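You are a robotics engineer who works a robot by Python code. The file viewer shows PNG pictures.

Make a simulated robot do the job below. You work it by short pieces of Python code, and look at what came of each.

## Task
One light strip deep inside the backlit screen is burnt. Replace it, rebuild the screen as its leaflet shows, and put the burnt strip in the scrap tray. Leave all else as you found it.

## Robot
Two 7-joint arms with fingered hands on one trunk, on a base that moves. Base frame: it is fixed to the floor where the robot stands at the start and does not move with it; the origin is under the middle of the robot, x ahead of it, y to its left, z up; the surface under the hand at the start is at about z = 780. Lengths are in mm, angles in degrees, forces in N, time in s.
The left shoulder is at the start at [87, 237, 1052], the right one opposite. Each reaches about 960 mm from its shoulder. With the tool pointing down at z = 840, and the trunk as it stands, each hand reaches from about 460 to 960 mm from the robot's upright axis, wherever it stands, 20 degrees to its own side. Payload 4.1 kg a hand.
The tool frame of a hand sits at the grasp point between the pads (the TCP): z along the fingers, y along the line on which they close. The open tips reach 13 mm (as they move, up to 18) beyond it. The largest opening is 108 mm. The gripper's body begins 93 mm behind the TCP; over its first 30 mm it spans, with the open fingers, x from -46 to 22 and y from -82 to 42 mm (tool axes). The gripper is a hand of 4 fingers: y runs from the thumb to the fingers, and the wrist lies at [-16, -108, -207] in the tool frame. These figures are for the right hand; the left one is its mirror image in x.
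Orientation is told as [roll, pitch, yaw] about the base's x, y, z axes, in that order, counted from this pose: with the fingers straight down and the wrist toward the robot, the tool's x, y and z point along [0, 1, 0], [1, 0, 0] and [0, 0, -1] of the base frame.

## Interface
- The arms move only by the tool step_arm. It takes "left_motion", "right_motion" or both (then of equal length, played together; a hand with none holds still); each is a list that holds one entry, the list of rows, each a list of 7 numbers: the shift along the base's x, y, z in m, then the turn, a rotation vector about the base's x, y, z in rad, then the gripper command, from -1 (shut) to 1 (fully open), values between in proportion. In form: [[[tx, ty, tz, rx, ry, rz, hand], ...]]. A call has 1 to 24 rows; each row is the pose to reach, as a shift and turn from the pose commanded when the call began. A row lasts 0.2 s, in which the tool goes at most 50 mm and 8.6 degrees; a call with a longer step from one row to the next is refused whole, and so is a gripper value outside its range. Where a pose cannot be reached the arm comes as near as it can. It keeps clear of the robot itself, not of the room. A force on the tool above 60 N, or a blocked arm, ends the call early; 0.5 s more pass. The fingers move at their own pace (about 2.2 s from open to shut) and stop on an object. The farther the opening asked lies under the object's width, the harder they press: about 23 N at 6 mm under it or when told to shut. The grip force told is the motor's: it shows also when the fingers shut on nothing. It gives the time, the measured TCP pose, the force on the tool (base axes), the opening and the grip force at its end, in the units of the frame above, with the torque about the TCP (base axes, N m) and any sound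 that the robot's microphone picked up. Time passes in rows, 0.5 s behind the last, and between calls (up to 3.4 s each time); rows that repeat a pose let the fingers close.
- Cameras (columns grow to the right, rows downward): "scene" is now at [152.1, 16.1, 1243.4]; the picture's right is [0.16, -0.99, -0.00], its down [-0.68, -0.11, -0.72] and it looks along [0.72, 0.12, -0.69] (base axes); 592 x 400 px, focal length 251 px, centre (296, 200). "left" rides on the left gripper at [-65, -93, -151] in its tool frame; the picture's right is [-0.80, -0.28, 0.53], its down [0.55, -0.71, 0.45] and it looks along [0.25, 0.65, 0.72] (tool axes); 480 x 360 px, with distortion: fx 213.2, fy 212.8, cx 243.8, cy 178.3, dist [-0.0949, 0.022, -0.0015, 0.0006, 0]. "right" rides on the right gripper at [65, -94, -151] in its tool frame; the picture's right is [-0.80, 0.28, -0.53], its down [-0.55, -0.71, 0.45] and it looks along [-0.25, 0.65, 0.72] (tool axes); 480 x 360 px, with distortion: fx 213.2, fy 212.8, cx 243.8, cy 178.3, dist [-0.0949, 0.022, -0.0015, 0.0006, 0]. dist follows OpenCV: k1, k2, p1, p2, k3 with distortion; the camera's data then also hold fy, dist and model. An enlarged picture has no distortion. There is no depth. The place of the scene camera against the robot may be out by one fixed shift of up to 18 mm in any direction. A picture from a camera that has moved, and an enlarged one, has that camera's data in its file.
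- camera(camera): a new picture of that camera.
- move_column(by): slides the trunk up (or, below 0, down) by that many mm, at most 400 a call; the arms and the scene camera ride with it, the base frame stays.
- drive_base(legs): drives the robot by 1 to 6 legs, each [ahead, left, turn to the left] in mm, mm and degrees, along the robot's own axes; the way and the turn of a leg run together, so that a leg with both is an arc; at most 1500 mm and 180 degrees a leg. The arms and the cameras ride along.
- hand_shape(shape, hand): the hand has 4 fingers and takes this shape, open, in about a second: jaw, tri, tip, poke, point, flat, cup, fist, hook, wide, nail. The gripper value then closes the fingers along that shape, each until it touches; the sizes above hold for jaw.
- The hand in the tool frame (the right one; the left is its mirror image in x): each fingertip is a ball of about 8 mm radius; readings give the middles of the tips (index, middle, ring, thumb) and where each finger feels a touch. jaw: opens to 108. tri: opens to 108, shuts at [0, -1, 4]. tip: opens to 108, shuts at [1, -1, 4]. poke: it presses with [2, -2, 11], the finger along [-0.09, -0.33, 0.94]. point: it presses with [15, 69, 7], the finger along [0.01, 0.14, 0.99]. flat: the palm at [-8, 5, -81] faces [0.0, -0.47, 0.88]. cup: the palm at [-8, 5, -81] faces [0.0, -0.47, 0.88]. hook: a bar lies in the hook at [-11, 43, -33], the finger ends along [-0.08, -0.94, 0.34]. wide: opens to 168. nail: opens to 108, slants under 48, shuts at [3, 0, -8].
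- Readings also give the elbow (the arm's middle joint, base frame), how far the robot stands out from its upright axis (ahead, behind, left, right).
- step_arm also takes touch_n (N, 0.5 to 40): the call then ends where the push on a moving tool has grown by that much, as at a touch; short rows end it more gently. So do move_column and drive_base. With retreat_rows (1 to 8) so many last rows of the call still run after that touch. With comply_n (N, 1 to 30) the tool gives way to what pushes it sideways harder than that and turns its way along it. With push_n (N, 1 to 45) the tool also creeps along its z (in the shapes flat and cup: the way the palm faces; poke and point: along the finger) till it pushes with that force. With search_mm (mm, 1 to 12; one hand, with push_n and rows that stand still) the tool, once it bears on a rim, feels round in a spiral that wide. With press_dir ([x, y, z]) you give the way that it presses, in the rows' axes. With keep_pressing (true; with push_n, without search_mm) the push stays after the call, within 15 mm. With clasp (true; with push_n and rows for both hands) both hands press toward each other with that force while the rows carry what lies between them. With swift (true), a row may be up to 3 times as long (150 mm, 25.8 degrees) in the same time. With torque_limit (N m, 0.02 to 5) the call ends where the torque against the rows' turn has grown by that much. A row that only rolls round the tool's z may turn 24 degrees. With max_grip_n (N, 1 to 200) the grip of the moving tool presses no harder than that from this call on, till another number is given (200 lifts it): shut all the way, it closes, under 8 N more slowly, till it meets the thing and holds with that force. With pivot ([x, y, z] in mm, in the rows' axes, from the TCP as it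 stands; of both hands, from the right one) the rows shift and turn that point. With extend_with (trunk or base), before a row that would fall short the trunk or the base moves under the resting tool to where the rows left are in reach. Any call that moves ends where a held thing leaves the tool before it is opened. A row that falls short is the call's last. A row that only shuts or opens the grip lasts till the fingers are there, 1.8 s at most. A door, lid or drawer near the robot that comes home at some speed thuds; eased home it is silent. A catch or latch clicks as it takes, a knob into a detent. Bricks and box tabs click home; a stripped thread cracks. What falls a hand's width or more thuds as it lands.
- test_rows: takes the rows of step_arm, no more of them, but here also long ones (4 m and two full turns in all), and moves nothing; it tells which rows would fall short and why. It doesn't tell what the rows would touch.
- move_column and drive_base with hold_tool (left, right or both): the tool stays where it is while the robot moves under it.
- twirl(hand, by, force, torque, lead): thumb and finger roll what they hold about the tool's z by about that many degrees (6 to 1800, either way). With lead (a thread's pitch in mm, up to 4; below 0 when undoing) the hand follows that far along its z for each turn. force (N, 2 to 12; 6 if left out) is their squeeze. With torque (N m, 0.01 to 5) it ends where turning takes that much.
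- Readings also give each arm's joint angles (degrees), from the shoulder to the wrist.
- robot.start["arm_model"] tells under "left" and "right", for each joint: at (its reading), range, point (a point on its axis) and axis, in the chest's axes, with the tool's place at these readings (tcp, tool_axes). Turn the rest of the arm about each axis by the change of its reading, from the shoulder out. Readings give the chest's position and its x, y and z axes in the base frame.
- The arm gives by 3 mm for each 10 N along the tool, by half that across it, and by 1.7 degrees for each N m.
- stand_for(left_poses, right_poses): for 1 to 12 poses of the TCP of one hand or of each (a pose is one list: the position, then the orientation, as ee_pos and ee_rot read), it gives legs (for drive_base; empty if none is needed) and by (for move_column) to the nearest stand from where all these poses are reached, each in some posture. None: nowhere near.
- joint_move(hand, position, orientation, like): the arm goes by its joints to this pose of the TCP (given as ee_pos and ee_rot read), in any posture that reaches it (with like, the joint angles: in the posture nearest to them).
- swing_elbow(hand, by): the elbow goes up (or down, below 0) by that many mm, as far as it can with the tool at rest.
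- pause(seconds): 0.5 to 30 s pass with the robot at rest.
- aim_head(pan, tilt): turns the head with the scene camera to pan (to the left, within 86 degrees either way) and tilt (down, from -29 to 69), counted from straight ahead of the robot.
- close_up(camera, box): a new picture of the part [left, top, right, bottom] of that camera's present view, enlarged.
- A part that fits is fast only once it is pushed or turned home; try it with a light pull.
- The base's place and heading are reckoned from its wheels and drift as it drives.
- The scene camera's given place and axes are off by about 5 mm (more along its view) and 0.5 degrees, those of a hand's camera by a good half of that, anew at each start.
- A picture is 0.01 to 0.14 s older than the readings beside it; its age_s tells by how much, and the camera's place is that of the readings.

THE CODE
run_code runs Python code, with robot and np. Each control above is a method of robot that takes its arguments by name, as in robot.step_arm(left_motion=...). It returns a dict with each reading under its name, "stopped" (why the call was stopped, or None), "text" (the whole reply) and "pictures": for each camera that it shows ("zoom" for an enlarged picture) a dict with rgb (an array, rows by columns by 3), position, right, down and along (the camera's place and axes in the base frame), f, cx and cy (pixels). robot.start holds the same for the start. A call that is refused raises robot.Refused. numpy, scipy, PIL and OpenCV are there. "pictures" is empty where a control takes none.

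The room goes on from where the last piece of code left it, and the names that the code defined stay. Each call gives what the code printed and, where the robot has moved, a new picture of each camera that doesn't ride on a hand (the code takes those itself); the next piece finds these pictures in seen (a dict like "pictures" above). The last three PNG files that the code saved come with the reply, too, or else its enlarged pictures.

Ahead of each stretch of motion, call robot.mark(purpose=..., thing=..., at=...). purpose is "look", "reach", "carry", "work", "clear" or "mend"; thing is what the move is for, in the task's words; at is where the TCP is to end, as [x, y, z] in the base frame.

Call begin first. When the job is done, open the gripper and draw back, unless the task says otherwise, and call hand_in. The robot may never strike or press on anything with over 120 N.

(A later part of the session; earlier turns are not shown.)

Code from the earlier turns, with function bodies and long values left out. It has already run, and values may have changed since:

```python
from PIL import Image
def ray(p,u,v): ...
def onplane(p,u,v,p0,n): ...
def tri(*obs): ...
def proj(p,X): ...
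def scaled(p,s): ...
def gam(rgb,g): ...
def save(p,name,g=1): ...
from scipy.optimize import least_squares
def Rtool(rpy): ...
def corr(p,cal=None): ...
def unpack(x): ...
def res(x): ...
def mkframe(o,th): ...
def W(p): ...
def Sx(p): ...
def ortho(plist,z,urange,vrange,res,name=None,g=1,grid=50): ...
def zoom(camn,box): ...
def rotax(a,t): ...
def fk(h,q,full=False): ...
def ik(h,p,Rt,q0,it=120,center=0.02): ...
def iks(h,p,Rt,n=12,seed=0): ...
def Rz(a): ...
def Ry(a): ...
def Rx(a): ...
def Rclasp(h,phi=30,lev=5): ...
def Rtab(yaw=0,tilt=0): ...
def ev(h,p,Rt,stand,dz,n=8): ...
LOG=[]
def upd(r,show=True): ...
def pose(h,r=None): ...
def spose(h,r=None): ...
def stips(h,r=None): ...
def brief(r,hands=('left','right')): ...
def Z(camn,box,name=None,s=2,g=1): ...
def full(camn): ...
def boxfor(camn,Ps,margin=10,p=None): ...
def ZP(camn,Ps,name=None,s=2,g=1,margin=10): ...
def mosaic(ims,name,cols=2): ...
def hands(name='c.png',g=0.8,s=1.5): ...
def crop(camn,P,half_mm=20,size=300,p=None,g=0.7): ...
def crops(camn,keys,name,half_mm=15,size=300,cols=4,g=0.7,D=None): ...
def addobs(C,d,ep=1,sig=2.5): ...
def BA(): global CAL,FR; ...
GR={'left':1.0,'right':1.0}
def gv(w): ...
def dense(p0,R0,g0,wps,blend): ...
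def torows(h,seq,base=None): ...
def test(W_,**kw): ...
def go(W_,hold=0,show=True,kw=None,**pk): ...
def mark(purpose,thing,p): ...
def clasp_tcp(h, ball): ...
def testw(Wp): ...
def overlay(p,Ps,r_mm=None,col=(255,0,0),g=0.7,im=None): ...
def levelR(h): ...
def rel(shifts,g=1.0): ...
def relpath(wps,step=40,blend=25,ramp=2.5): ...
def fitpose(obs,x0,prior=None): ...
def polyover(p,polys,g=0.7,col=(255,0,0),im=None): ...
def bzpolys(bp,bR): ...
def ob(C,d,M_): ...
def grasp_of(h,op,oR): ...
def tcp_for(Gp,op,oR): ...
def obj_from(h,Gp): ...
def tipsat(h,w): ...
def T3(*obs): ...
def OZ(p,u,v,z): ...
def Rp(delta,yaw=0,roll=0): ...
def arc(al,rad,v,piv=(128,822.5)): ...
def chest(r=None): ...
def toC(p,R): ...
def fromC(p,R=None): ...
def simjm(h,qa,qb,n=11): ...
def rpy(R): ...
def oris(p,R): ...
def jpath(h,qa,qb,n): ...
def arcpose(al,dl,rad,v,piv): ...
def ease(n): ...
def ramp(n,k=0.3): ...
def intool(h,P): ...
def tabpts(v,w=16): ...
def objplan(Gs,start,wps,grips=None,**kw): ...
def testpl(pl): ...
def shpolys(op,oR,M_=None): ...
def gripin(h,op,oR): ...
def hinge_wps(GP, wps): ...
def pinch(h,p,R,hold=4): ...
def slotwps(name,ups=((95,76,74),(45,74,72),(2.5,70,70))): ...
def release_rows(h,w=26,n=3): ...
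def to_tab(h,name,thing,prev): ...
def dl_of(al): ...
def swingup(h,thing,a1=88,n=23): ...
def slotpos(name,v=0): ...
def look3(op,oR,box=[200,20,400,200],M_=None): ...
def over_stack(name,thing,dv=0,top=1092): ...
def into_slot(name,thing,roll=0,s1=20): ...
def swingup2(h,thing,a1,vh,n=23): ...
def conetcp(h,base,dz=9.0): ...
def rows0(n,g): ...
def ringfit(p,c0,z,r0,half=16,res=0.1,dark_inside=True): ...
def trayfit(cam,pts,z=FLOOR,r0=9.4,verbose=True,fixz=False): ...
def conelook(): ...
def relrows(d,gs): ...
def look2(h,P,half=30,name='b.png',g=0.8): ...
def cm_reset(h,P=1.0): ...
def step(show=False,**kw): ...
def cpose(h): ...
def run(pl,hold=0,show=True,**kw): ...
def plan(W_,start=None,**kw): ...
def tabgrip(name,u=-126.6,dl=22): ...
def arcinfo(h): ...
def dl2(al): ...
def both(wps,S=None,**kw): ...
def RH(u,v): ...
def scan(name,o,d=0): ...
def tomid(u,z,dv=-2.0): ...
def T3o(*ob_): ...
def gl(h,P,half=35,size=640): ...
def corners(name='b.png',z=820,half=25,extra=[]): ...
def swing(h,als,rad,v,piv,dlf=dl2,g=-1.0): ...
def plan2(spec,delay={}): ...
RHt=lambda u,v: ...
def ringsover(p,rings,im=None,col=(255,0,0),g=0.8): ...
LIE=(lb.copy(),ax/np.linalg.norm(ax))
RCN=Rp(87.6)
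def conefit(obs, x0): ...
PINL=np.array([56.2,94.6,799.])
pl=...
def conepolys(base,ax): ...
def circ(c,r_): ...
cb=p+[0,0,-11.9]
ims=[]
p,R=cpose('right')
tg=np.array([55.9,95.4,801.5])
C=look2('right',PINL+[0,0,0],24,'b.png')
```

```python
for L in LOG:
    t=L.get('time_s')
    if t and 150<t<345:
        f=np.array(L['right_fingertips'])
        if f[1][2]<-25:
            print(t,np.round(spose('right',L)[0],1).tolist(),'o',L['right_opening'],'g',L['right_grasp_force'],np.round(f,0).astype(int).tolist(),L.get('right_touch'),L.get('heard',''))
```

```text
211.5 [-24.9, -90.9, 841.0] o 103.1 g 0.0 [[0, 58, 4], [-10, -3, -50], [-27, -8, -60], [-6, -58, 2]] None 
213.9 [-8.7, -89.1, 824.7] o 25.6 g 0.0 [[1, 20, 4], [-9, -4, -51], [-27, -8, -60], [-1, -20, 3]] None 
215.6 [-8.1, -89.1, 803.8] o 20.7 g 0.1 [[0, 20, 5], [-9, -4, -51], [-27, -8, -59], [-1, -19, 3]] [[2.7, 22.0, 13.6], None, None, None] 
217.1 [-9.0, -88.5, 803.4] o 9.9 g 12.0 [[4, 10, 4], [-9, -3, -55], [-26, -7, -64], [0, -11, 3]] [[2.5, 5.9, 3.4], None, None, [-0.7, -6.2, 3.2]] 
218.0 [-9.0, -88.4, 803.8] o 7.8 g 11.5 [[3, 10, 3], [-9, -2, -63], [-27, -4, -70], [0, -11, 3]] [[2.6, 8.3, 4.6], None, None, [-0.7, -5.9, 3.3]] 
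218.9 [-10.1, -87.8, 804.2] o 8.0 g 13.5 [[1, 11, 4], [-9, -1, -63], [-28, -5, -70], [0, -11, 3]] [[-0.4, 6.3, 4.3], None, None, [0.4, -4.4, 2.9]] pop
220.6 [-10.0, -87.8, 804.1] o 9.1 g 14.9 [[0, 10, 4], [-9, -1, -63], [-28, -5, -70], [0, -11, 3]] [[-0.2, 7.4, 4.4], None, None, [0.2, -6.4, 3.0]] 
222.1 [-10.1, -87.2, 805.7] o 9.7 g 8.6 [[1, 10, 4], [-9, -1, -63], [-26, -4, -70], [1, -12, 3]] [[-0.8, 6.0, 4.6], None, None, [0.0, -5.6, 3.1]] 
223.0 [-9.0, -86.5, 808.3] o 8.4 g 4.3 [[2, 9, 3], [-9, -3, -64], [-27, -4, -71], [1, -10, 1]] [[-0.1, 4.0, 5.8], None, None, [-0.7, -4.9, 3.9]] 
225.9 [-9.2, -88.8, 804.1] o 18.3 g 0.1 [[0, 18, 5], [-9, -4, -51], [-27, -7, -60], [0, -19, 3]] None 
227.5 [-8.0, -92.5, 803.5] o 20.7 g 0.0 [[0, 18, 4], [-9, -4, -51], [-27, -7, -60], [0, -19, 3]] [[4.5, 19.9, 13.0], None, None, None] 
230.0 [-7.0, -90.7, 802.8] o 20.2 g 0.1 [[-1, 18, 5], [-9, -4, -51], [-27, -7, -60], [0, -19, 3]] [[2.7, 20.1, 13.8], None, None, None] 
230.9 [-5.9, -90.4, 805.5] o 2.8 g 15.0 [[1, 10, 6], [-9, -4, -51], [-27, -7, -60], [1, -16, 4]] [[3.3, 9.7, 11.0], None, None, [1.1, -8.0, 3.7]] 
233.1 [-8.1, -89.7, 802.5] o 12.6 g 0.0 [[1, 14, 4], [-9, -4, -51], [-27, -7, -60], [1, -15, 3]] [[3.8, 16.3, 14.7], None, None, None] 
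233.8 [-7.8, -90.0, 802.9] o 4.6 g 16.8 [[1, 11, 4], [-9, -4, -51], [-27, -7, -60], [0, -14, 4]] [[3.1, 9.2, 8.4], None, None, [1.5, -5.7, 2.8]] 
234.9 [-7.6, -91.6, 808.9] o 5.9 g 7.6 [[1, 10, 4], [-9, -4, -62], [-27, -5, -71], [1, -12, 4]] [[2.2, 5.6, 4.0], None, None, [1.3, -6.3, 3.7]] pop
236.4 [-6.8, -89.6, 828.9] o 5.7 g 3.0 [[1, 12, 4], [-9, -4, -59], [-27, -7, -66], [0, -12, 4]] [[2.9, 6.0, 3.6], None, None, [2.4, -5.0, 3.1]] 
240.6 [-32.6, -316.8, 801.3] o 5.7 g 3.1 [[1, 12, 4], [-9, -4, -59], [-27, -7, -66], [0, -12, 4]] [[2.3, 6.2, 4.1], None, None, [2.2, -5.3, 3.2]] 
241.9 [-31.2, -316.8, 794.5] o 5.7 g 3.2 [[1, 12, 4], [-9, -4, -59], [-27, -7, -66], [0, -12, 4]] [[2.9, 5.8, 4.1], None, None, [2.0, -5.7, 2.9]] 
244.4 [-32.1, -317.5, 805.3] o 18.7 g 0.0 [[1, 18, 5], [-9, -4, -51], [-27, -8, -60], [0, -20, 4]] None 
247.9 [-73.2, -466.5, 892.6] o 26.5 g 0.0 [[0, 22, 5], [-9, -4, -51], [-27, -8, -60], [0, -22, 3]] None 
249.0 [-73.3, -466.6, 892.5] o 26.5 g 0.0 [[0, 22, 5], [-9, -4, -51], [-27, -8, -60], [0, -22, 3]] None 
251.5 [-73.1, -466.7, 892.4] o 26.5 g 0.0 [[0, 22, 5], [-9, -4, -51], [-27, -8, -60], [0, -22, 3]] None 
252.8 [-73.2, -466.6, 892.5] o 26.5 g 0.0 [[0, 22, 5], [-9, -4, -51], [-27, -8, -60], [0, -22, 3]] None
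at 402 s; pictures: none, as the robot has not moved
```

```python
for L in LOG:
    t=L.get('time_s')
    if t and 140<t<345:
        for h in('left','right'):
            f=np.array(L[h+'_fingertips'])
            if (f[1][2]<-25 and (h=='left' or t<211 or t>253) and (L.get(h+'_touch') or L[h+'_opening']<30)) :
                print(t,h[0],np.round(spose(h,L)[0],1).tolist(),'o',L[h+'_opening'],'g',L[h+'_grasp_force'],np.round(f,0).astype(int).tolist(),L.get(h+'_touch'),L.get('heard',''))
```

```text
213.9 l [57.0, 93.7, 823.6] o 27.0 g 0.0 [[-1, 15, 3], [9, -4, -51], [27, -8, -60], [1, -19, 2]] None 
215.6 l [56.6, 95.8, 802.5] o 21.3 g 0.0 [[1, 16, 3], [9, -4, -51], [27, -8, -58], [2, -19, 3]] [None, None, None, [-3.5, -23.1, 13.1]] 
217.1 l [55.6, 93.7, 803.1] o 5.2 g 14.0 [[-2, 10, 5], [9, -3, -54], [26, -6, -63], [1, -12, 3]] [[-3.3, 6.2, 5.7], None, None, [0.1, -6.9, 4.1]] 
218.0 l [55.0, 93.5, 803.5] o 4.9 g 12.7 [[-2, 10, 4], [9, -3, -62], [27, -6, -72], [-1, -11, 3]] [[-1.2, 6.6, 5.7], None, None, [-0.1, -6.1, 2.9]] 
218.9 l [57.1, 93.1, 811.4] o 3.5 g 17.9 [[-3, 3, 2], [9, -2, -64], [27, -6, -71], [-2, -5, 1]] None pop
220.6 l [57.0, 95.5, 840.5] o 24.6 g 0.1 [[0, 21, 4], [9, -4, -51], [27, -8, -60], [2, -21, 4]] None 
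222.1 l [57.9, 96.2, 840.7] o 27.7 g 0.1 [[0, 21, 4], [9, -4, -51], [27, -8, -60], [1, -22, 3]] None 
223.0 l [57.8, 96.1, 840.7] o 27.7 g 0.1 [[0, 21, 4], [9, -4, -51], [27, -8, -60], [1, -22, 3]] None 
225.9 l [61.5, 105.0, 806.0] o 22.9 g 0.0 [[0, 20, 6], [11, -4, -50], [27, -7, -59], [1, -21, 3]] None 
227.5 l [61.1, 101.4, 806.9] o 6.9 g 4.2 [[-1, 10, 4], [8, -4, -54], [27, -7, -62], [1, -13, 3]] [[1.2, 5.4, 4.6], None, None, [2.0, -7.3, 2.2]] 
230.0 l [60.3, 96.1, 850.3] o 4.5 g 3.0 [[0, 9, 5], [9, -4, -59], [27, -6, -66], [1, -13, 3]] [[1.1, 5.4, 5.2], None, None, [2.4, -6.3, 2.5]] 
230.9 l [60.3, 96.0, 850.3] o 5.1 g 3.2 [[0, 9, 5], [9, -4, -59], [27, -6, -66], [1, -13, 3]] [[1.1, 3.5, 5.6], None, None, [2.2, -7.2, 3.2]] 
233.1 l [60.3, 96.0, 850.4] o 3.4 g 3.0 [[0, 9, 5], [9, -4, -59], [27, -6, -66], [1, -13, 3]] [[0.9, 3.8, 4.7], None, None, [2.8, -6.1, 3.4]] 
233.8 l [60.3, 95.9, 850.3] o 3.4 g 3.4 [[0, 9, 5], [9, -4, -59], [27, -6, -66], [1, -13, 3]] [[1.1, 4.9, 5.2], None, None, [2.3, -6.1, 2.9]] 
234.9 l [60.2, 96.1, 850.3] o 4.8 g 3.3 [[0, 9, 5], [9, -4, -59], [27, -6, -66], [1, -13, 3]] [[1.8, 4.3, 3.8], None, None, [2.4, -6.2, 2.6]] pop
236.4 l [60.3, 95.9, 850.4] o 4.9 g 3.0 [[-1, 9, 6], [9, -4, -59], [27, -6, -66], [1, -13, 3]] [[1.7, 3.6, 3.7], None, None, [1.1, -7.3, 2.8]] 
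240.6 l [58.3, -75.4, 861.8] o 6.6 g 2.9 [[-2, 8, 4], [9, -4, -59], [27, -6, -66], [1, -13, 3]] [[1.6, 2.7, 3.4], None, None, [1.4, -7.2, 2.8]] 
241.9 l [58.9, -76.1, 862.6] o 4.9 g 3.3 [[-2, 8, 4], [9, -4, -59], [27, -6, -66], [1, -13, 3]] [[1.1, 3.8, 3.3], None, None, [2.2, -5.6, 3.2]] 
244.4 l [58.9, -76.1, 862.5] o 3.5 g 3.0 [[-1, 9, 5], [9, -4, -59], [27, -6, -66], [0, -12, 4]] [[0.3, 4.5, 3.6], None, None, [1.9, -6.1, 3.5]] 
247.9 l [62.1, -311.1, 809.7] o 0.1 g 4.4 [[-2, 5, 5], [9, -3, -50], [26, -8, -60], [-1, -8, 4]] None 
249.0 l [60.9, -311.3, 804.6] o 0.1 g 4.9 [[-2, 5, 5], [8, -4, -54], [27, -7, -63], [0, -7, 3]] None 
251.5 l [19.7, -168.2, 879.6] o 15.7 g 0.0 [[0, 16, 5], [9, -4, -50], [26, -8, -61], [1, -18, 3]] None 
296.1 l [23.5, 202.5, 850.7] o 26.8 g 0.0 [[-1, 20, -8], [9, -4, -52], [27, -8, -60], [0, -22, -8]] None 
297.5 l [23.4, 202.3, 850.6] o 26.8 g 0.0 [[-1, 20, -8], [9, -4, -52], [27, -8, -60], [0, -22, -8]] None 
298.5 l [23.1, 202.3, 850.7] o 26.8 g 0.1 [[-1, 20, -8], [9, -4, -52], [27, -8, -60], [0, -22, -8]] None 
299.6 l [23.4, 202.3, 850.6] o 26.8 g 0.1 [[-1, 20, -8], [9, -4, -52], [27, -8, -60], [0, -22, -8]] None pop
302.1 l [24.6, 111.5, 805.4] o 26.8 g 0.1 [[-1, 20, -8], [9, -4, -52], [27, -8, -60], [0, -22, -8]] None 
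304.2 l [24.0, 111.1, 788.6] o 24.1 g 0.0 [[-2, 20, -8], [9, -4, -51], [26, -8, -59], [0, -19, -9]] None 
305.5 l [22.7, 111.1, 785.0] o 24.4 g 0.1 [[-2, 20, -8], [9, -4, -51], [26, -8, -59], [0, -19, -9]] [[-5.1, 16.5, 0.2], None, None, None] 
307.6 l [22.5, 111.0, 785.3] o 8.4 g 8.1 [[-3, 12, -8], [9, -4, -59], [27, -8, -67], [-1, -13, -8]] [[0.8, 9.3, -0.2], None, None, [3.4, -7.6, 0.2]] 
309.3 l [23.5, 110.7, 789.8] o 6.5 g 16.4 [[-2, 12, -7], [9, -2, -63], [28, -5, -71], [-1, -12, -8]] [[2.8, 9.0, -0.2], None, None, [4.5, -6.8, -0.2]] 
310.3 l [23.4, 110.8, 795.0] o 0.1 g 9.1 [[-3, 8, -6], [10, -4, -51], [27, -8, -60], [-2, -7, -8]] None 
312.7 l [37.0, 88.5, 789.5] o 23.8 g 0.0 [[-2, 20, -8], [10, -4, -51], [27, -8, -60], [0, -20, -9]] None 
314.2 l [37.2, 88.5, 783.6] o 24.7 g 0.1 [[-3, 18, -9], [10, -4, -51], [27, -8, -60], [0, -20, -9]] [[-6.1, 16.2, -0.3], None, None, [-5.1, -16.2, -0.4]] 
315.3 l [37.7, 87.0, 785.0] o 8.7 g 16.1 [[-3, 12, -7], [9, -4, -52], [27, -9, -60], [-1, -13, -8]] [[0.9, 9.0, 0.2], None, None, [2.3, -6.9, 0.3]] 
316.6 l [37.3, 88.1, 806.0] o 7.5 g 15.8 [[-3, 12, -7], [9, -3, -63], [27, -4, -71], [-1, -12, -8]] [[1.5, 8.5, 0.3], None, None, [4.1, -6.7, -0.9]] 
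318.3 l [90.8, 57.9, 841.8] o 0.0 g 11.2 [[-3, 7, -7], [11, -4, -52], [27, -8, -61], [-2, -7, -8]] None 
322.1 l [92.1, 72.6, 800.4] o 24.4 g 0.0 [[-2, 19, 4], [8, -4, -51], [27, -7, -60], [1, -20, 3]] None 
324.2 l [92.2, 73.0, 798.0] o 3.9 g 3.9 [[-2, 5, 4], [10, -4, -53], [27, -8, -61], [-1, -10, 2]] [[-2.1, -0.1, 5.1], None, None, [-1.1, -4.2, 4.0]] 
328.0 l [194.5, -54.1, 806.3] o 0.2 g 8.0 [[-2, 4, 5], [8, -3, -63], [27, -6, -70], [-1, -9, 3]] [[-0.9, -0.6, 2.7], None, None, [-1.3, -3.0, 3.2]]
at 402 s; pictures: none, as the robot has not moved
```

```python
def reach(h,p,R):
    r=robot.test_rows(**{h+'_motion':[torows(h,[(np.array(p,float),R,GR[h])])]});return r['text'].split('\n')[0][:230]
def reachpath(h,wps,**kw):
    pl=plan({h:wps},**kw);n=len(pl[h]);ii=np.unique(np.round(np.linspace(0,n-1,min(n,24))).astype(int))
    r=robot.test_rows(**{h+'_motion':[torows(h,[pl[h][i] for i in ii])]});return n,r['text'].split('\n')[0][:260]
pick=np.array([78.3,-301.5,794]);RPK=Rp(90,-14,20)
for pos in ([-22,-320,792],[25,-90,800],[60,-130,800]):
    for yaw in (0,30,60,90):
        print(pos,yaw,reachpath('right',[(pick+[0,0,60],RPK,0),(pick,RPK,0),(pick+[0,0,70],RPK,0),(np.array(pos)+[0,0,70],Rp(90,yaw,-61),0),(np.array(pos,float),Rp(90,yaw,-61),0)]))
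```

```text
[-22, -320, 792] 0 (26, 'every row is in reach')
[-22, -320, 792] 30 (27, 'every row is in reach')
[-22, -320, 792] 60 (29, 'every row is in reach')
[-22, -320, 792] 90 (31, 'every row is in reach')
[25, -90, 800] 0 (26, 'every row is in reach')
[25, -90, 800] 30 (27, 'every row is in reach')
[25, -90, 800] 60 (29, 'every row is in reach')
[25, -90, 800] 90 (31, 'every row is in reach')
[60, -130, 800] 0 (26, 'every row is in reach')
[60, -130, 800] 30 (27, 'every row is in reach')
[60, -130, 800] 60 (29, 'every row is in reach')
[60, -130, 800] 90 (31, 'every row is in reach')
at 402 s; pictures: scene
```

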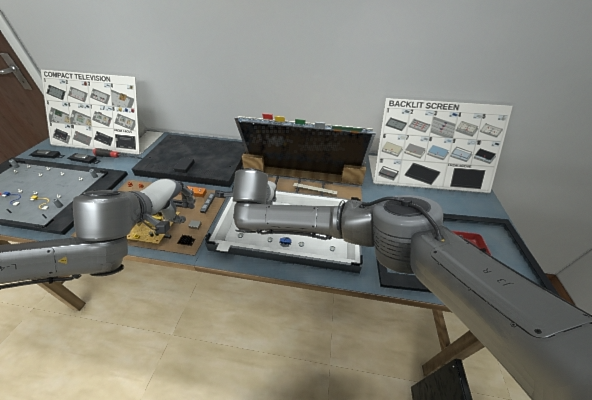

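```python
p,R=cpose('right')
RPK=Rp(90,-14,20)
gp=LIE[0]+LIE[1]*7.2;print(gp)
MT=np.array([0.5,-0.5,3.8])
pick=np.r_[gp[:2],790.0]-RPK@MT;print(pick)
hov=pick-RPK[:,2]*62
pl={'right':[(p,R,gv(14)),(p,R,gv(20))]}
GR['right']=gv(20)
pl['right']+=plan({'right':[(p+[0,0,45],RCN,gv(22)),(p+[4,-60,66],RCN,gv(24)),(np.array([72,-240,872.]),Rp(89,-10,14),gv(24)),(hov,RPK,gv(24))]},step=36,blend=25,ramp=2.5)['right']
if testpl(pl):
    mark('reach','spacer cone',hov)
    r=run(pl,max_grip_n=200)
    if not r['stopped']:
        r=upd(robot.hand_shape(shape='tip',hand='right'));GR['right']=1.0
        D={'cone':PINL+[0,0,3],'lie':gp}
        cl=crops('left',['cone'],'a.png',22,600,2,0.8,D=D);cs=crops('scene',list(D),'b.png',22,600,2,0.8,D=D)
        b0=np.r_[PINL[:2],789.4]
        o=crop('right',gp+[0,-20,0],55,1000)
        mosaic([ringsover(cl['cone'],conepolys(b0,[0,0,1])),ringsover(cs['cone'],conepolys(b0,[0,0,1]))],'a.png',2)
        Image.fromarray(ringsover(o,conepolys(*LIE))).save('b.png')
```

```text
[  78.14 -302.07  787.49]
[  78.19 -303.9   793.4 ]
18 rows: every row is in reach
t 407.2 stopped: None
  right S [  73.58 -323.19  850.  ] F [0.02 0.73 0.3 ] T [-0.04, -0.03, 0.05] open 23.6 grip 0.0 q [50, 58, -69, 106, 31, -53, 97]
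   right joints allow a turn about the tool's z of [110.0, -360.0]
   err right [ 0.52  1.29 -1.66] cmd err [ 0.43  1.06 -1.36] [0.02, 0.1, -0.26]
t 408.1 stopped: None
  left S [-71.2  265.06 898.3 ] F [ 0.45 -0.25  0.  ] T [0.01, -0.01, 0.0] open 24.8 grip 0.1 q [15, 83, -47, 130, 2, -48, 87]
  right S [  73.58 -323.19  850.1 ] F [ 0.86 -0.28  0.6 ] T [-0.03, 0.01, -0.02] open 101.2 grip 0.1 q [50, 58, -69, 106, 31, -53, 97]
at 408 s; pictures: scene, a.png, b.png
```

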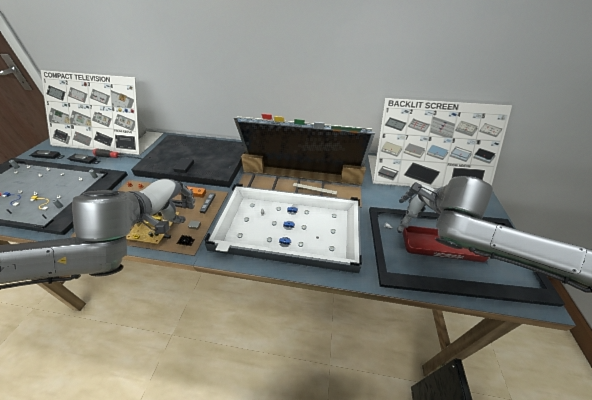

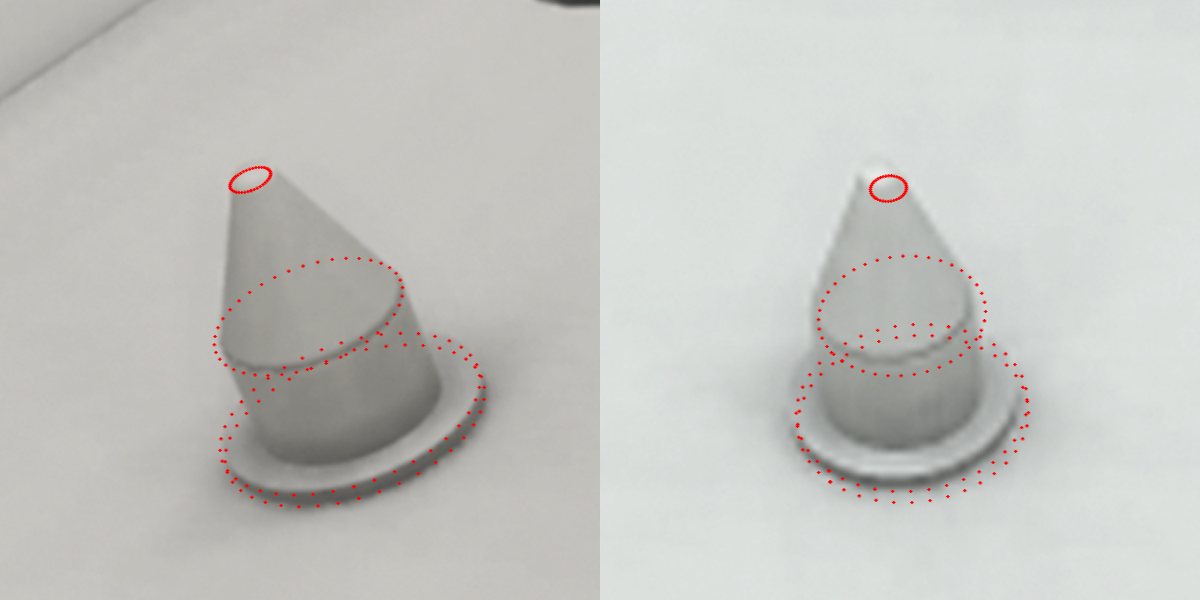

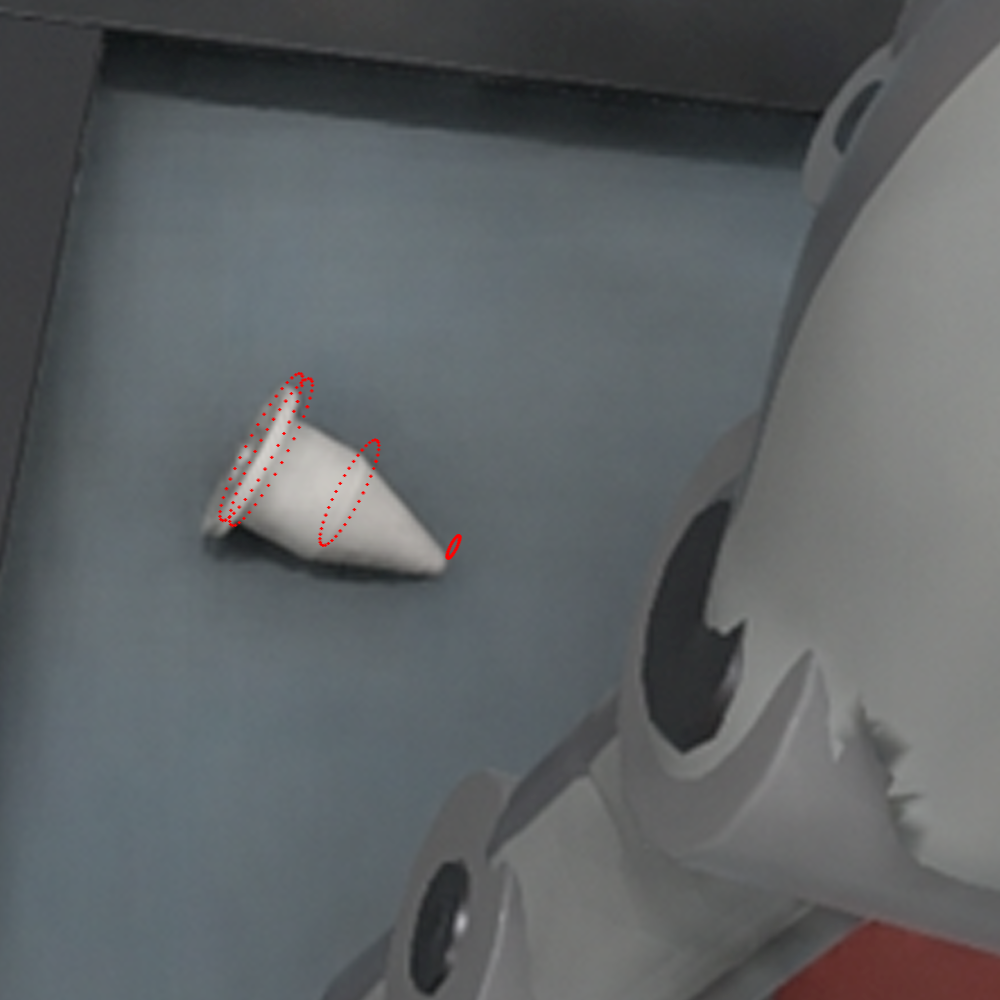

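```python
lb=OZ(o,250,463,789.5);lt=OZ(o,437,566,782.7);ax=lt-lb;print(lb,lt,np.linalg.norm(ax),np.degrees(np.arctan2(ax[1],ax[0])))
LIE=(lb.copy(),ax/np.linalg.norm(ax))
gp=LIE[0]+LIE[1]*7.2
pick=np.r_[gp[:2],790.0]-RPK@MT;print(gp,pick)
hov=pick-RPK[:,2]*16
p,R=cpose('right')
n=8;s=ramp(n)
pl={'right':[(p+(hov-p)*k,RPK,gv(24)) for k in s]}
mark('reach','spacer cone',pick)
r=run(pl,hold=1)
print(stips('right'),r['right_opening'])
o=crop('right',gp+[0,0,5],30,700);o2=crop('scene',gp+[0,-30,10],60,700)
mosaic([ringsover(o,conepolys(*LIE)),ringsover(o2,conepolys(*LIE))],'a.png',2)
```

```text
[  77.73 -294.54  789.5 ] [  71.77 -316.48  782.7 ] 23.734459081986234 -105.20309000933298
[  75.92 -301.2   787.44] [  75.98 -303.03  793.4 ]
t 410.4 stopped: None
  right S [  75.55 -308.27  808.4 ] F [0.34 0.41 0.  ] T [-0.01, -0.02, -0.01] open 25.3 grip 0.1 q [47, 53, -69, 102, 25, -52, 98]
   right joints allow a turn about the tool's z of [120.0, -150.0]
   err right [ 0.9   0.07 -0.03] cmd err [ 0.42  0.03 -0.02] [0.22, -0.36, -0.36]
[[  94.09 -312.14  804.76]
 [  65.   -332.84  852.98]
 [  55.85 -351.18  855.25]
 [  54.9  -303.12  805.47]] 25.3
at 410 s; pictures: scene, a.png
```

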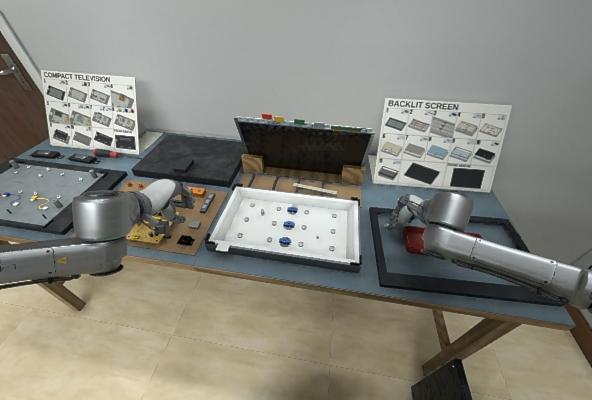

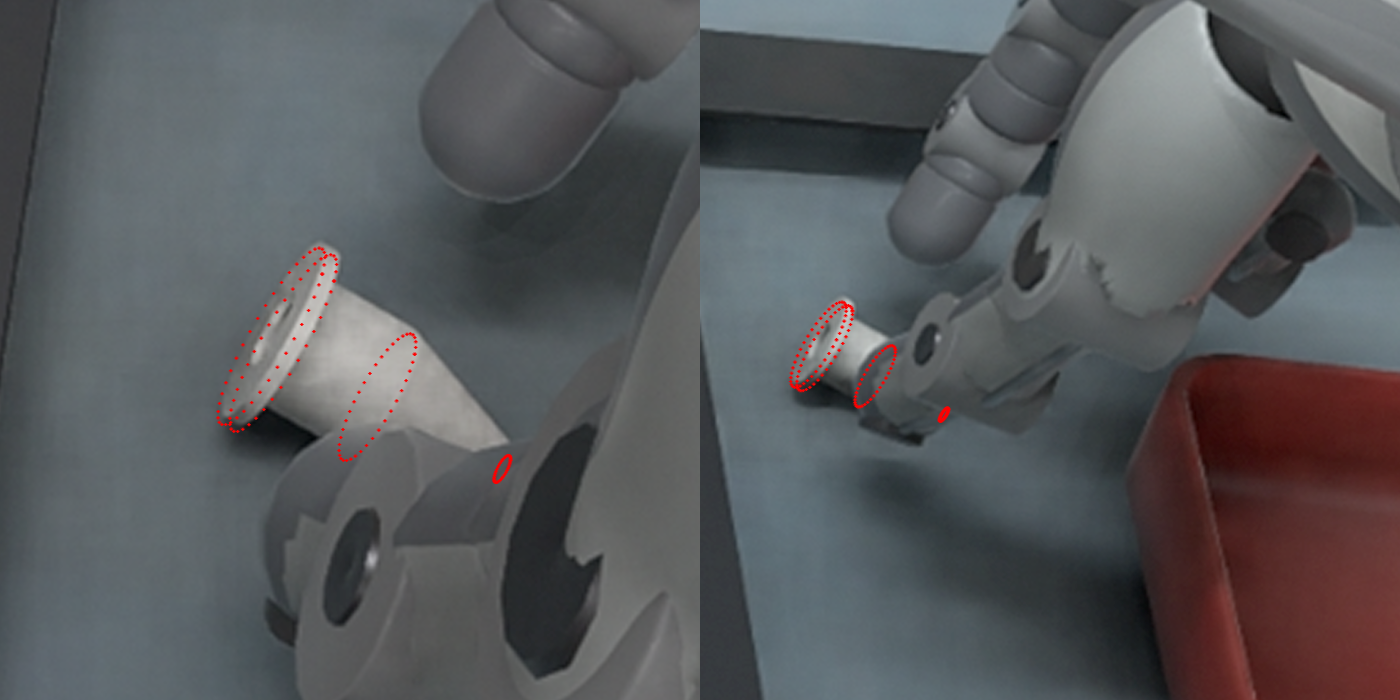

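```python
p,R=cpose('right');t_=stips('right');mid=(t_[0]+t_[3])/2
d=np.array([76.3,-301.3,790.0])-mid-(p-spose('right')[0])*0;print(d)
tg=spose('right')[0]+d
r=go({'right':[(tg+[0,-0.5,5],RPK,gv(22)),(tg,RPK,gv(21))]},step=4.5,blend=2,ramp=1,hold=1,kw=dict(touch_n=2.5))
t_=stips('right');print(t_[[0,3]],(t_[0]+t_[3])/2,r['right_opening'])
o=crop('right',gp+[0,0,5],30,700);o2=crop('scene',gp+[0,-30,10],60,700)
mosaic([ringsover(o,conepolys(*LIE)),ringsover(o2,conepolys(*LIE))],'a.png',2)
```

```text
[  1.8    6.33 -15.11]
t 412.4 stopped: None
  right S [  76.66 -302.22  794.4 ] F [1.36 0.3  1.2 ] T [0.02, 0.05, -0.01] open 21.3 grip 0.0 q [48, 52, -71, 99, 25, -50, 98]
   right_touch [None, None, None, [-7.1, -20.7, 12.1]]
   right joints allow a turn about the tool's z of [130.0, -140.0]
   err right [-0.69 -0.28  1.11] cmd err [-0.19 -0.07  0.3 ] [-0.05, 0.22, 0.34]
[[  95.21 -305.88  790.59]
 [  58.21 -298.07  791.26]] [  76.71 -301.98  790.93] 21.3
at 412 s; pictures: scene, a.png
```

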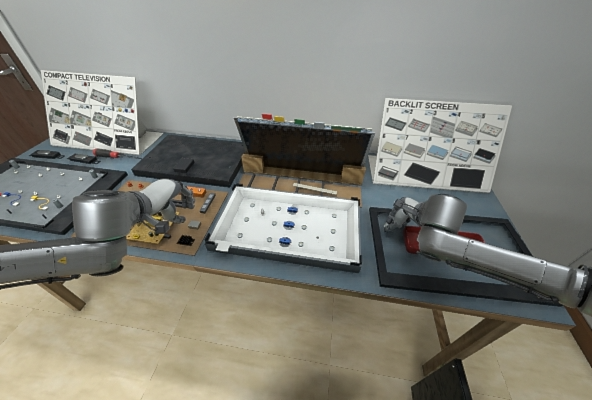

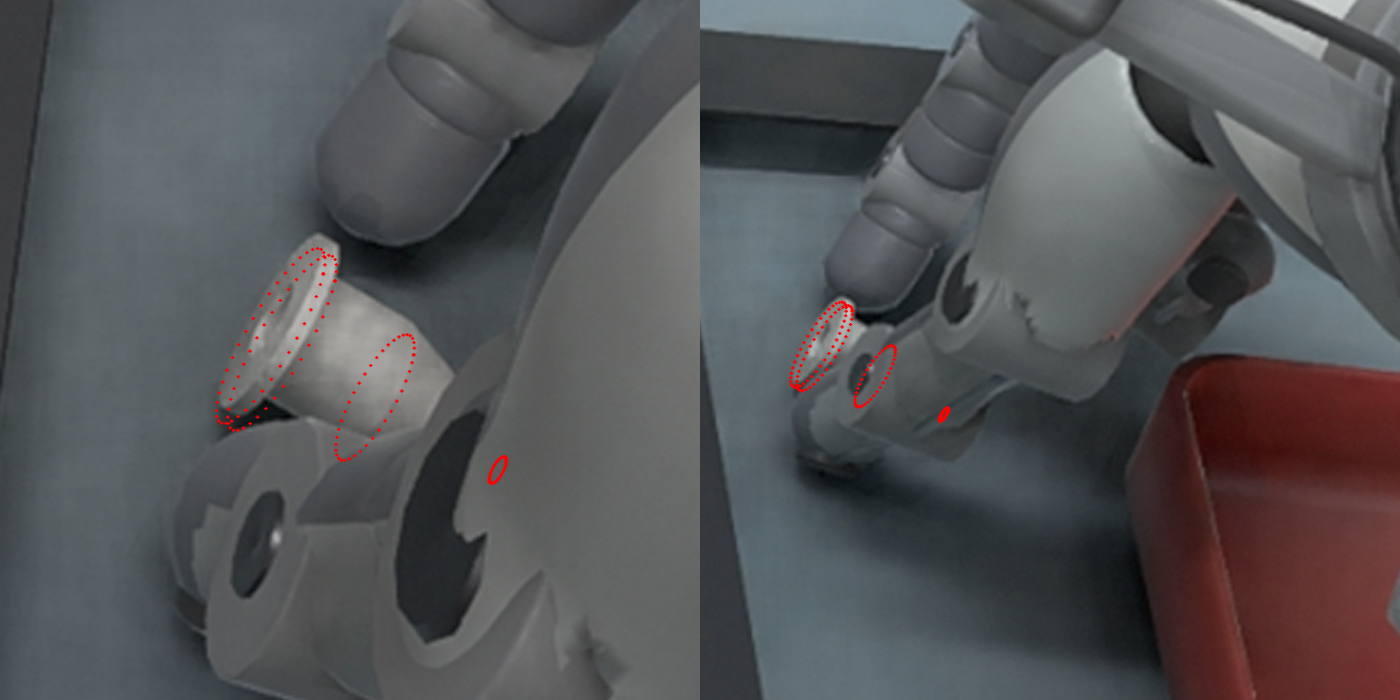

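```python
r=step(True,right_motion=rows0(1,-1),max_grip_n=4)
t_=stips('right');print(t_[[0,3]],(t_[0]+t_[3])/2,r['right_fingertips'])
o=crop('right',gp+[0,0,5],30,700);o2=crop('scene',gp+[0,-10,5],35,700)
mosaic([gam(o['rgb'],0.8),gam(o2['rgb'],0.8)],'a.png',2)
```

```text
t 413.5 stopped: None
  left S [-71.29 265.09 898.2 ] F [ 0.22 -0.28  0.7 ] T [0.0, 0.01, 0.0] open 24.8 grip 0.1 q [15, 83, -47, 130, 2, -48, 87]
  right S [  77.12 -303.42  793.1 ] F [ 0.1  -0.03  0.8 ] T [0.03, -0.01, -0.01] open 6.2 grip 3.6 q [48, 52, -71, 99, 25, -50, 98]
   left_mean force [0.07, 0.04, -0.17]
   right_mean force [-0.74, 0.03, 2.3]
   right_touch [[2.0, 4.3, 6.3], None, None, [-0.8, -9.2, 7.2]]
   right joints allow a turn about the tool's z of [130.0, -140.0]
[[  87.28 -303.87  789.41]
 [  64.72 -299.34  789.69]] [  76.   -301.6   789.55] [[0.6, 10.0, 4.1], [-9.1, -4.0, -51.5], [-27.2, -6.7, -60.5], [-0.2, -13.0, 3.6]]
at 414 s; pictures: scene, a.png
```

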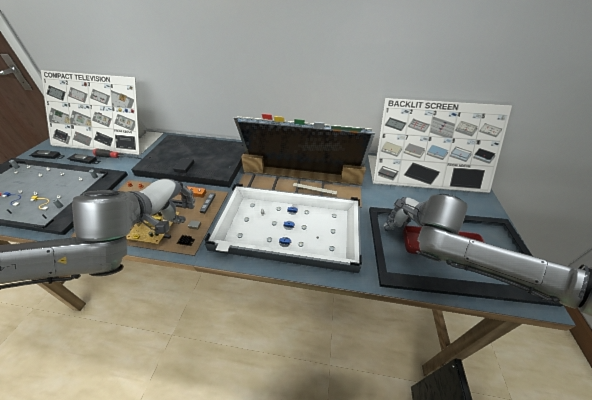

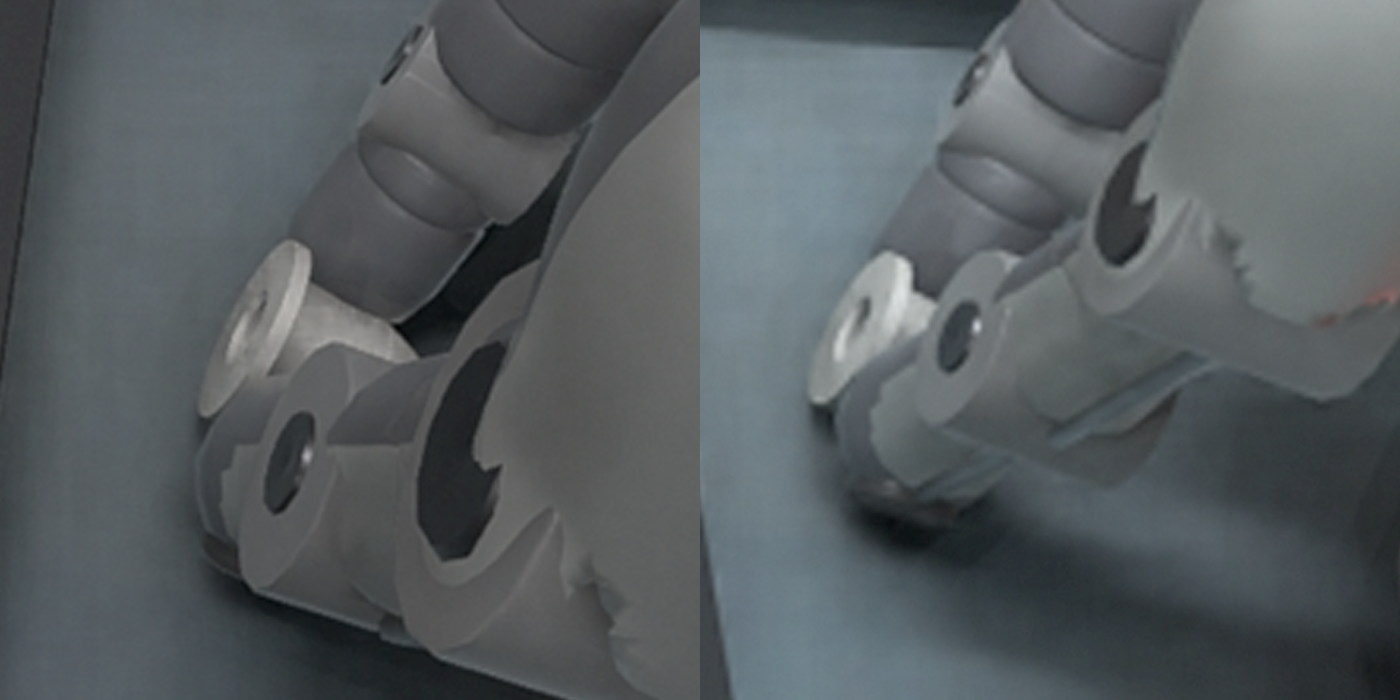

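```python
p,R=cpose('right');MT=np.array([0.2,-1.5,3.9])
pm,Rm=spose('right');axT=Rm.T@LIE[1];print('cone axis in tool',axT)
RSU=Rp(90,0,-58);print('axis at set-down',RSU@axT)
SUP=np.array([55,-116,789.4])
tg=SUP+[0,0,18]-RSU@MT
wps=[(p+[0,-2,30],R,-1.0),(np.array([74,-272,856.]),Rp(90,-11,4),-1.0),(np.array([62,-170,860.]),Rp(90,-3,-40),-1.0),(tg+[0,0,25],RSU,-1.0),(tg,RSU,-1.0)]
pl=plan({'right':wps},step=28,astep=7,blend=20,ramp=2.5)
cam=[(p_+R_@np.array([82,-94,-156.])) for p_,R_,g_ in pl['right']];print(np.round(cam[-8:]).tolist())
if testpl(pl):
    mark('mend','spacer cone',tg)
    r=run(pl,hold=1)
    t_=stips('right');m=(t_[0]+t_[3])/2;print(m,r['right_opening'])
    C=look2('right',m,28,'b.png')
```

```text
cone axis in tool [-1.   -0.02 -0.06]
axis at set-down [-0.02 -0.48  0.88]
[[-15.0, -55.0, 964.0], [-18.0, -30.0, 948.0], [-22.0, -7.0, 929.0], [-28.0, 19.0, 903.0], [-33.0, 44.0, 873.0], [-37.0, 60.0, 845.0], [-38.0, 63.0, 829.0], [-38.0, 63.0, 823.0]]
16 rows: every row is in reach
t 417.8 stopped: stopped in row 17 (right hand): the held thing left the tool; the commanded pose is now the measured one
  right S [  59.33 -113.41  809.1 ] F [-0.6   0.41 -0.4 ] T [0.04, 0.02, 0.04] open 0.0 grip 3.3 q [76, -2, -106, 56, 39, -101, 66]
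   right joints allow a turn about the tool's z of [20.0, -80.0]
   stopped in row 17 (right hand) the held thing left the tool; the commanded pose is now the measured one
   err right [ 2.83 -0.61 -0.54] cmd err [ 2.83 -0.61 -0.54] [-0.2, -0.0, 0.14]
[  59.04 -115.6   806.09] 0.0
at 418 s; pictures: scene, b.png
```

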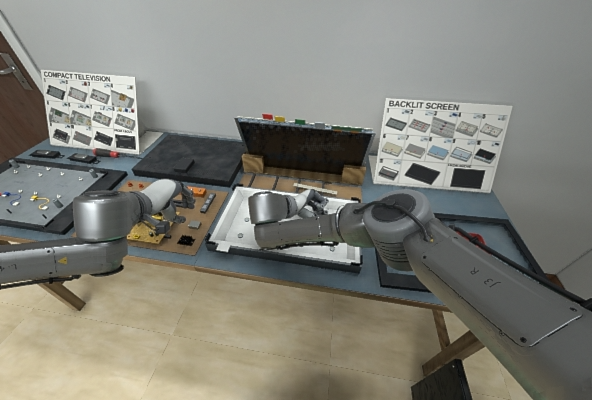

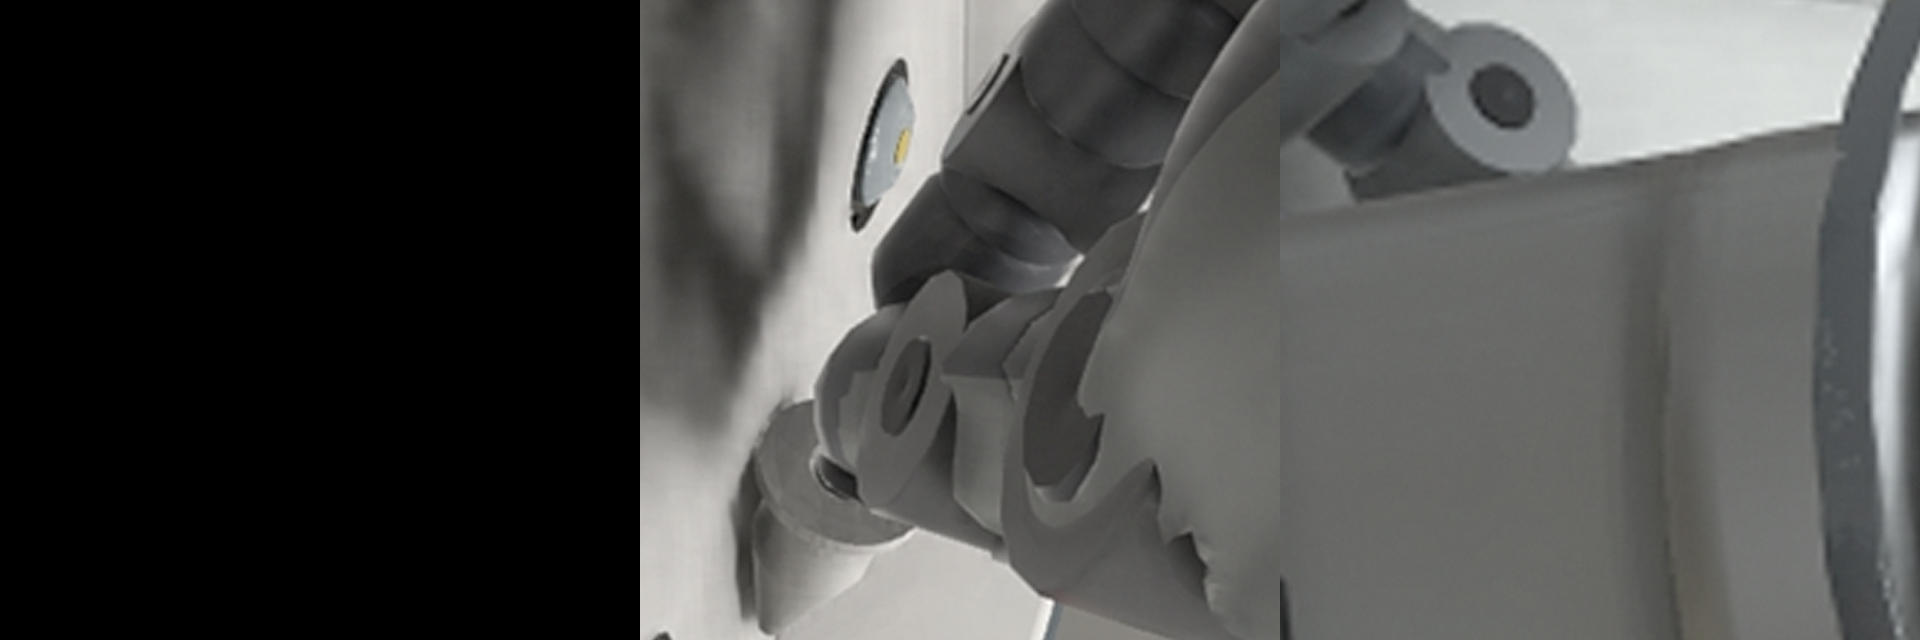

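```python
o=crop('right',np.array([55,-135,797.]),40,900);Image.fromarray(gam(o['rgb'],0.8)).save('a.png')
b=Z('scene',[230,165,380,275],'b.png',2)
l=Z('left',[240,0,480,360],'c.png',1.5)
```

```text
at 418 s; pictures: a.png, b.png, c.png
```

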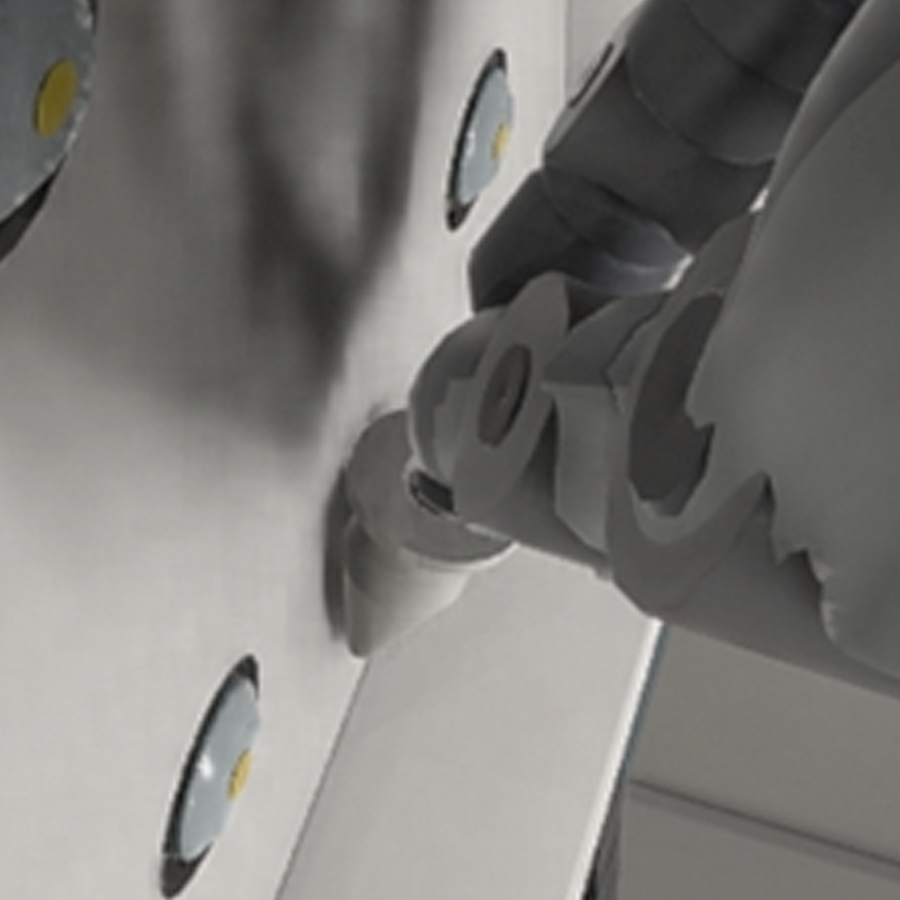

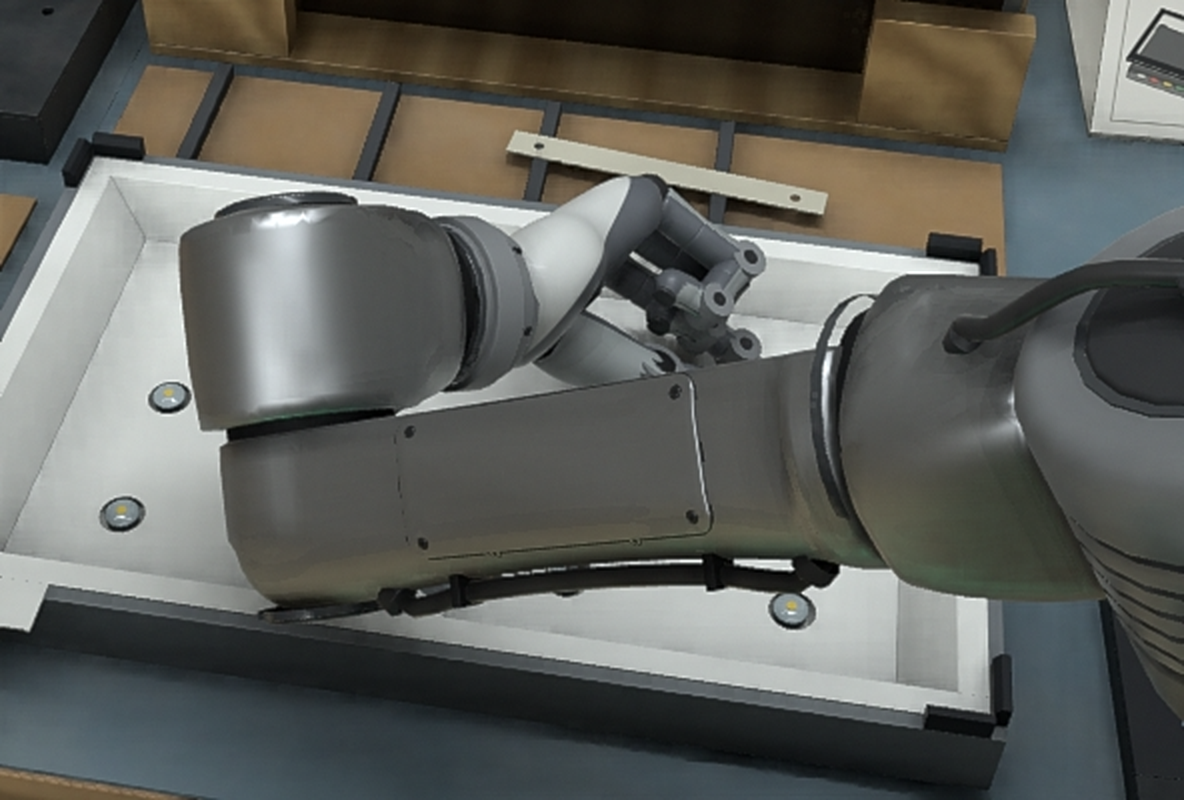

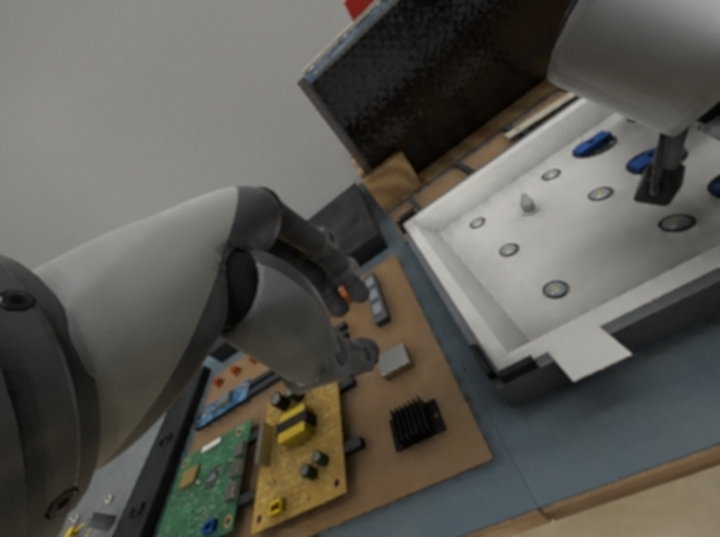

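```python
print(OZ(o,435,487,797.6),OZ(o,357,645,790.8),Sx(corr(o)['position']))
print('lens',OZ(o,500,140,792),OZ(o,240,773,792))
def lyax(hd,tilt=16.3): return np.array([np.cos(np.radians(hd))*np.cos(np.radians(tilt)),np.sin(np.radians(hd))*np.cos(np.radians(tilt)),-np.sin(np.radians(tilt))])
def f(x):
    b_=np.array([x[0],x[1],x[3]]);a=lyax(x[2]);q=corr(o)
    r_=list(proj(q,W(b_))[0]-[435,487])+list(proj(q,W(b_+a*24.3))[0]-[357,645])
    return r_+[(x[3]-797.6)*8]
s=least_squares(f,[52,-125,-140,797.6]);print(s.x,s.fun)
L2=(np.array([s.x[0],s.x[1],s.x[3]]),lyax(s.x[2]))
Image.fromarray(ringsover(o,conepolys(*L2))).save('a.png')
```

```text
[  49.79 -131.82  797.6 ] [  44.36 -157.25  790.8 ] [-30.8   42.14 833.72]
lens [  83.83 -128.51  792.  ] [  21.54 -128.83  792.  ]
[  50.47 -133.4  -106.5   797.59] [ 3.22  1.51 -3.36 -1.6  -0.12]
at 418 s; pictures: a.png
```

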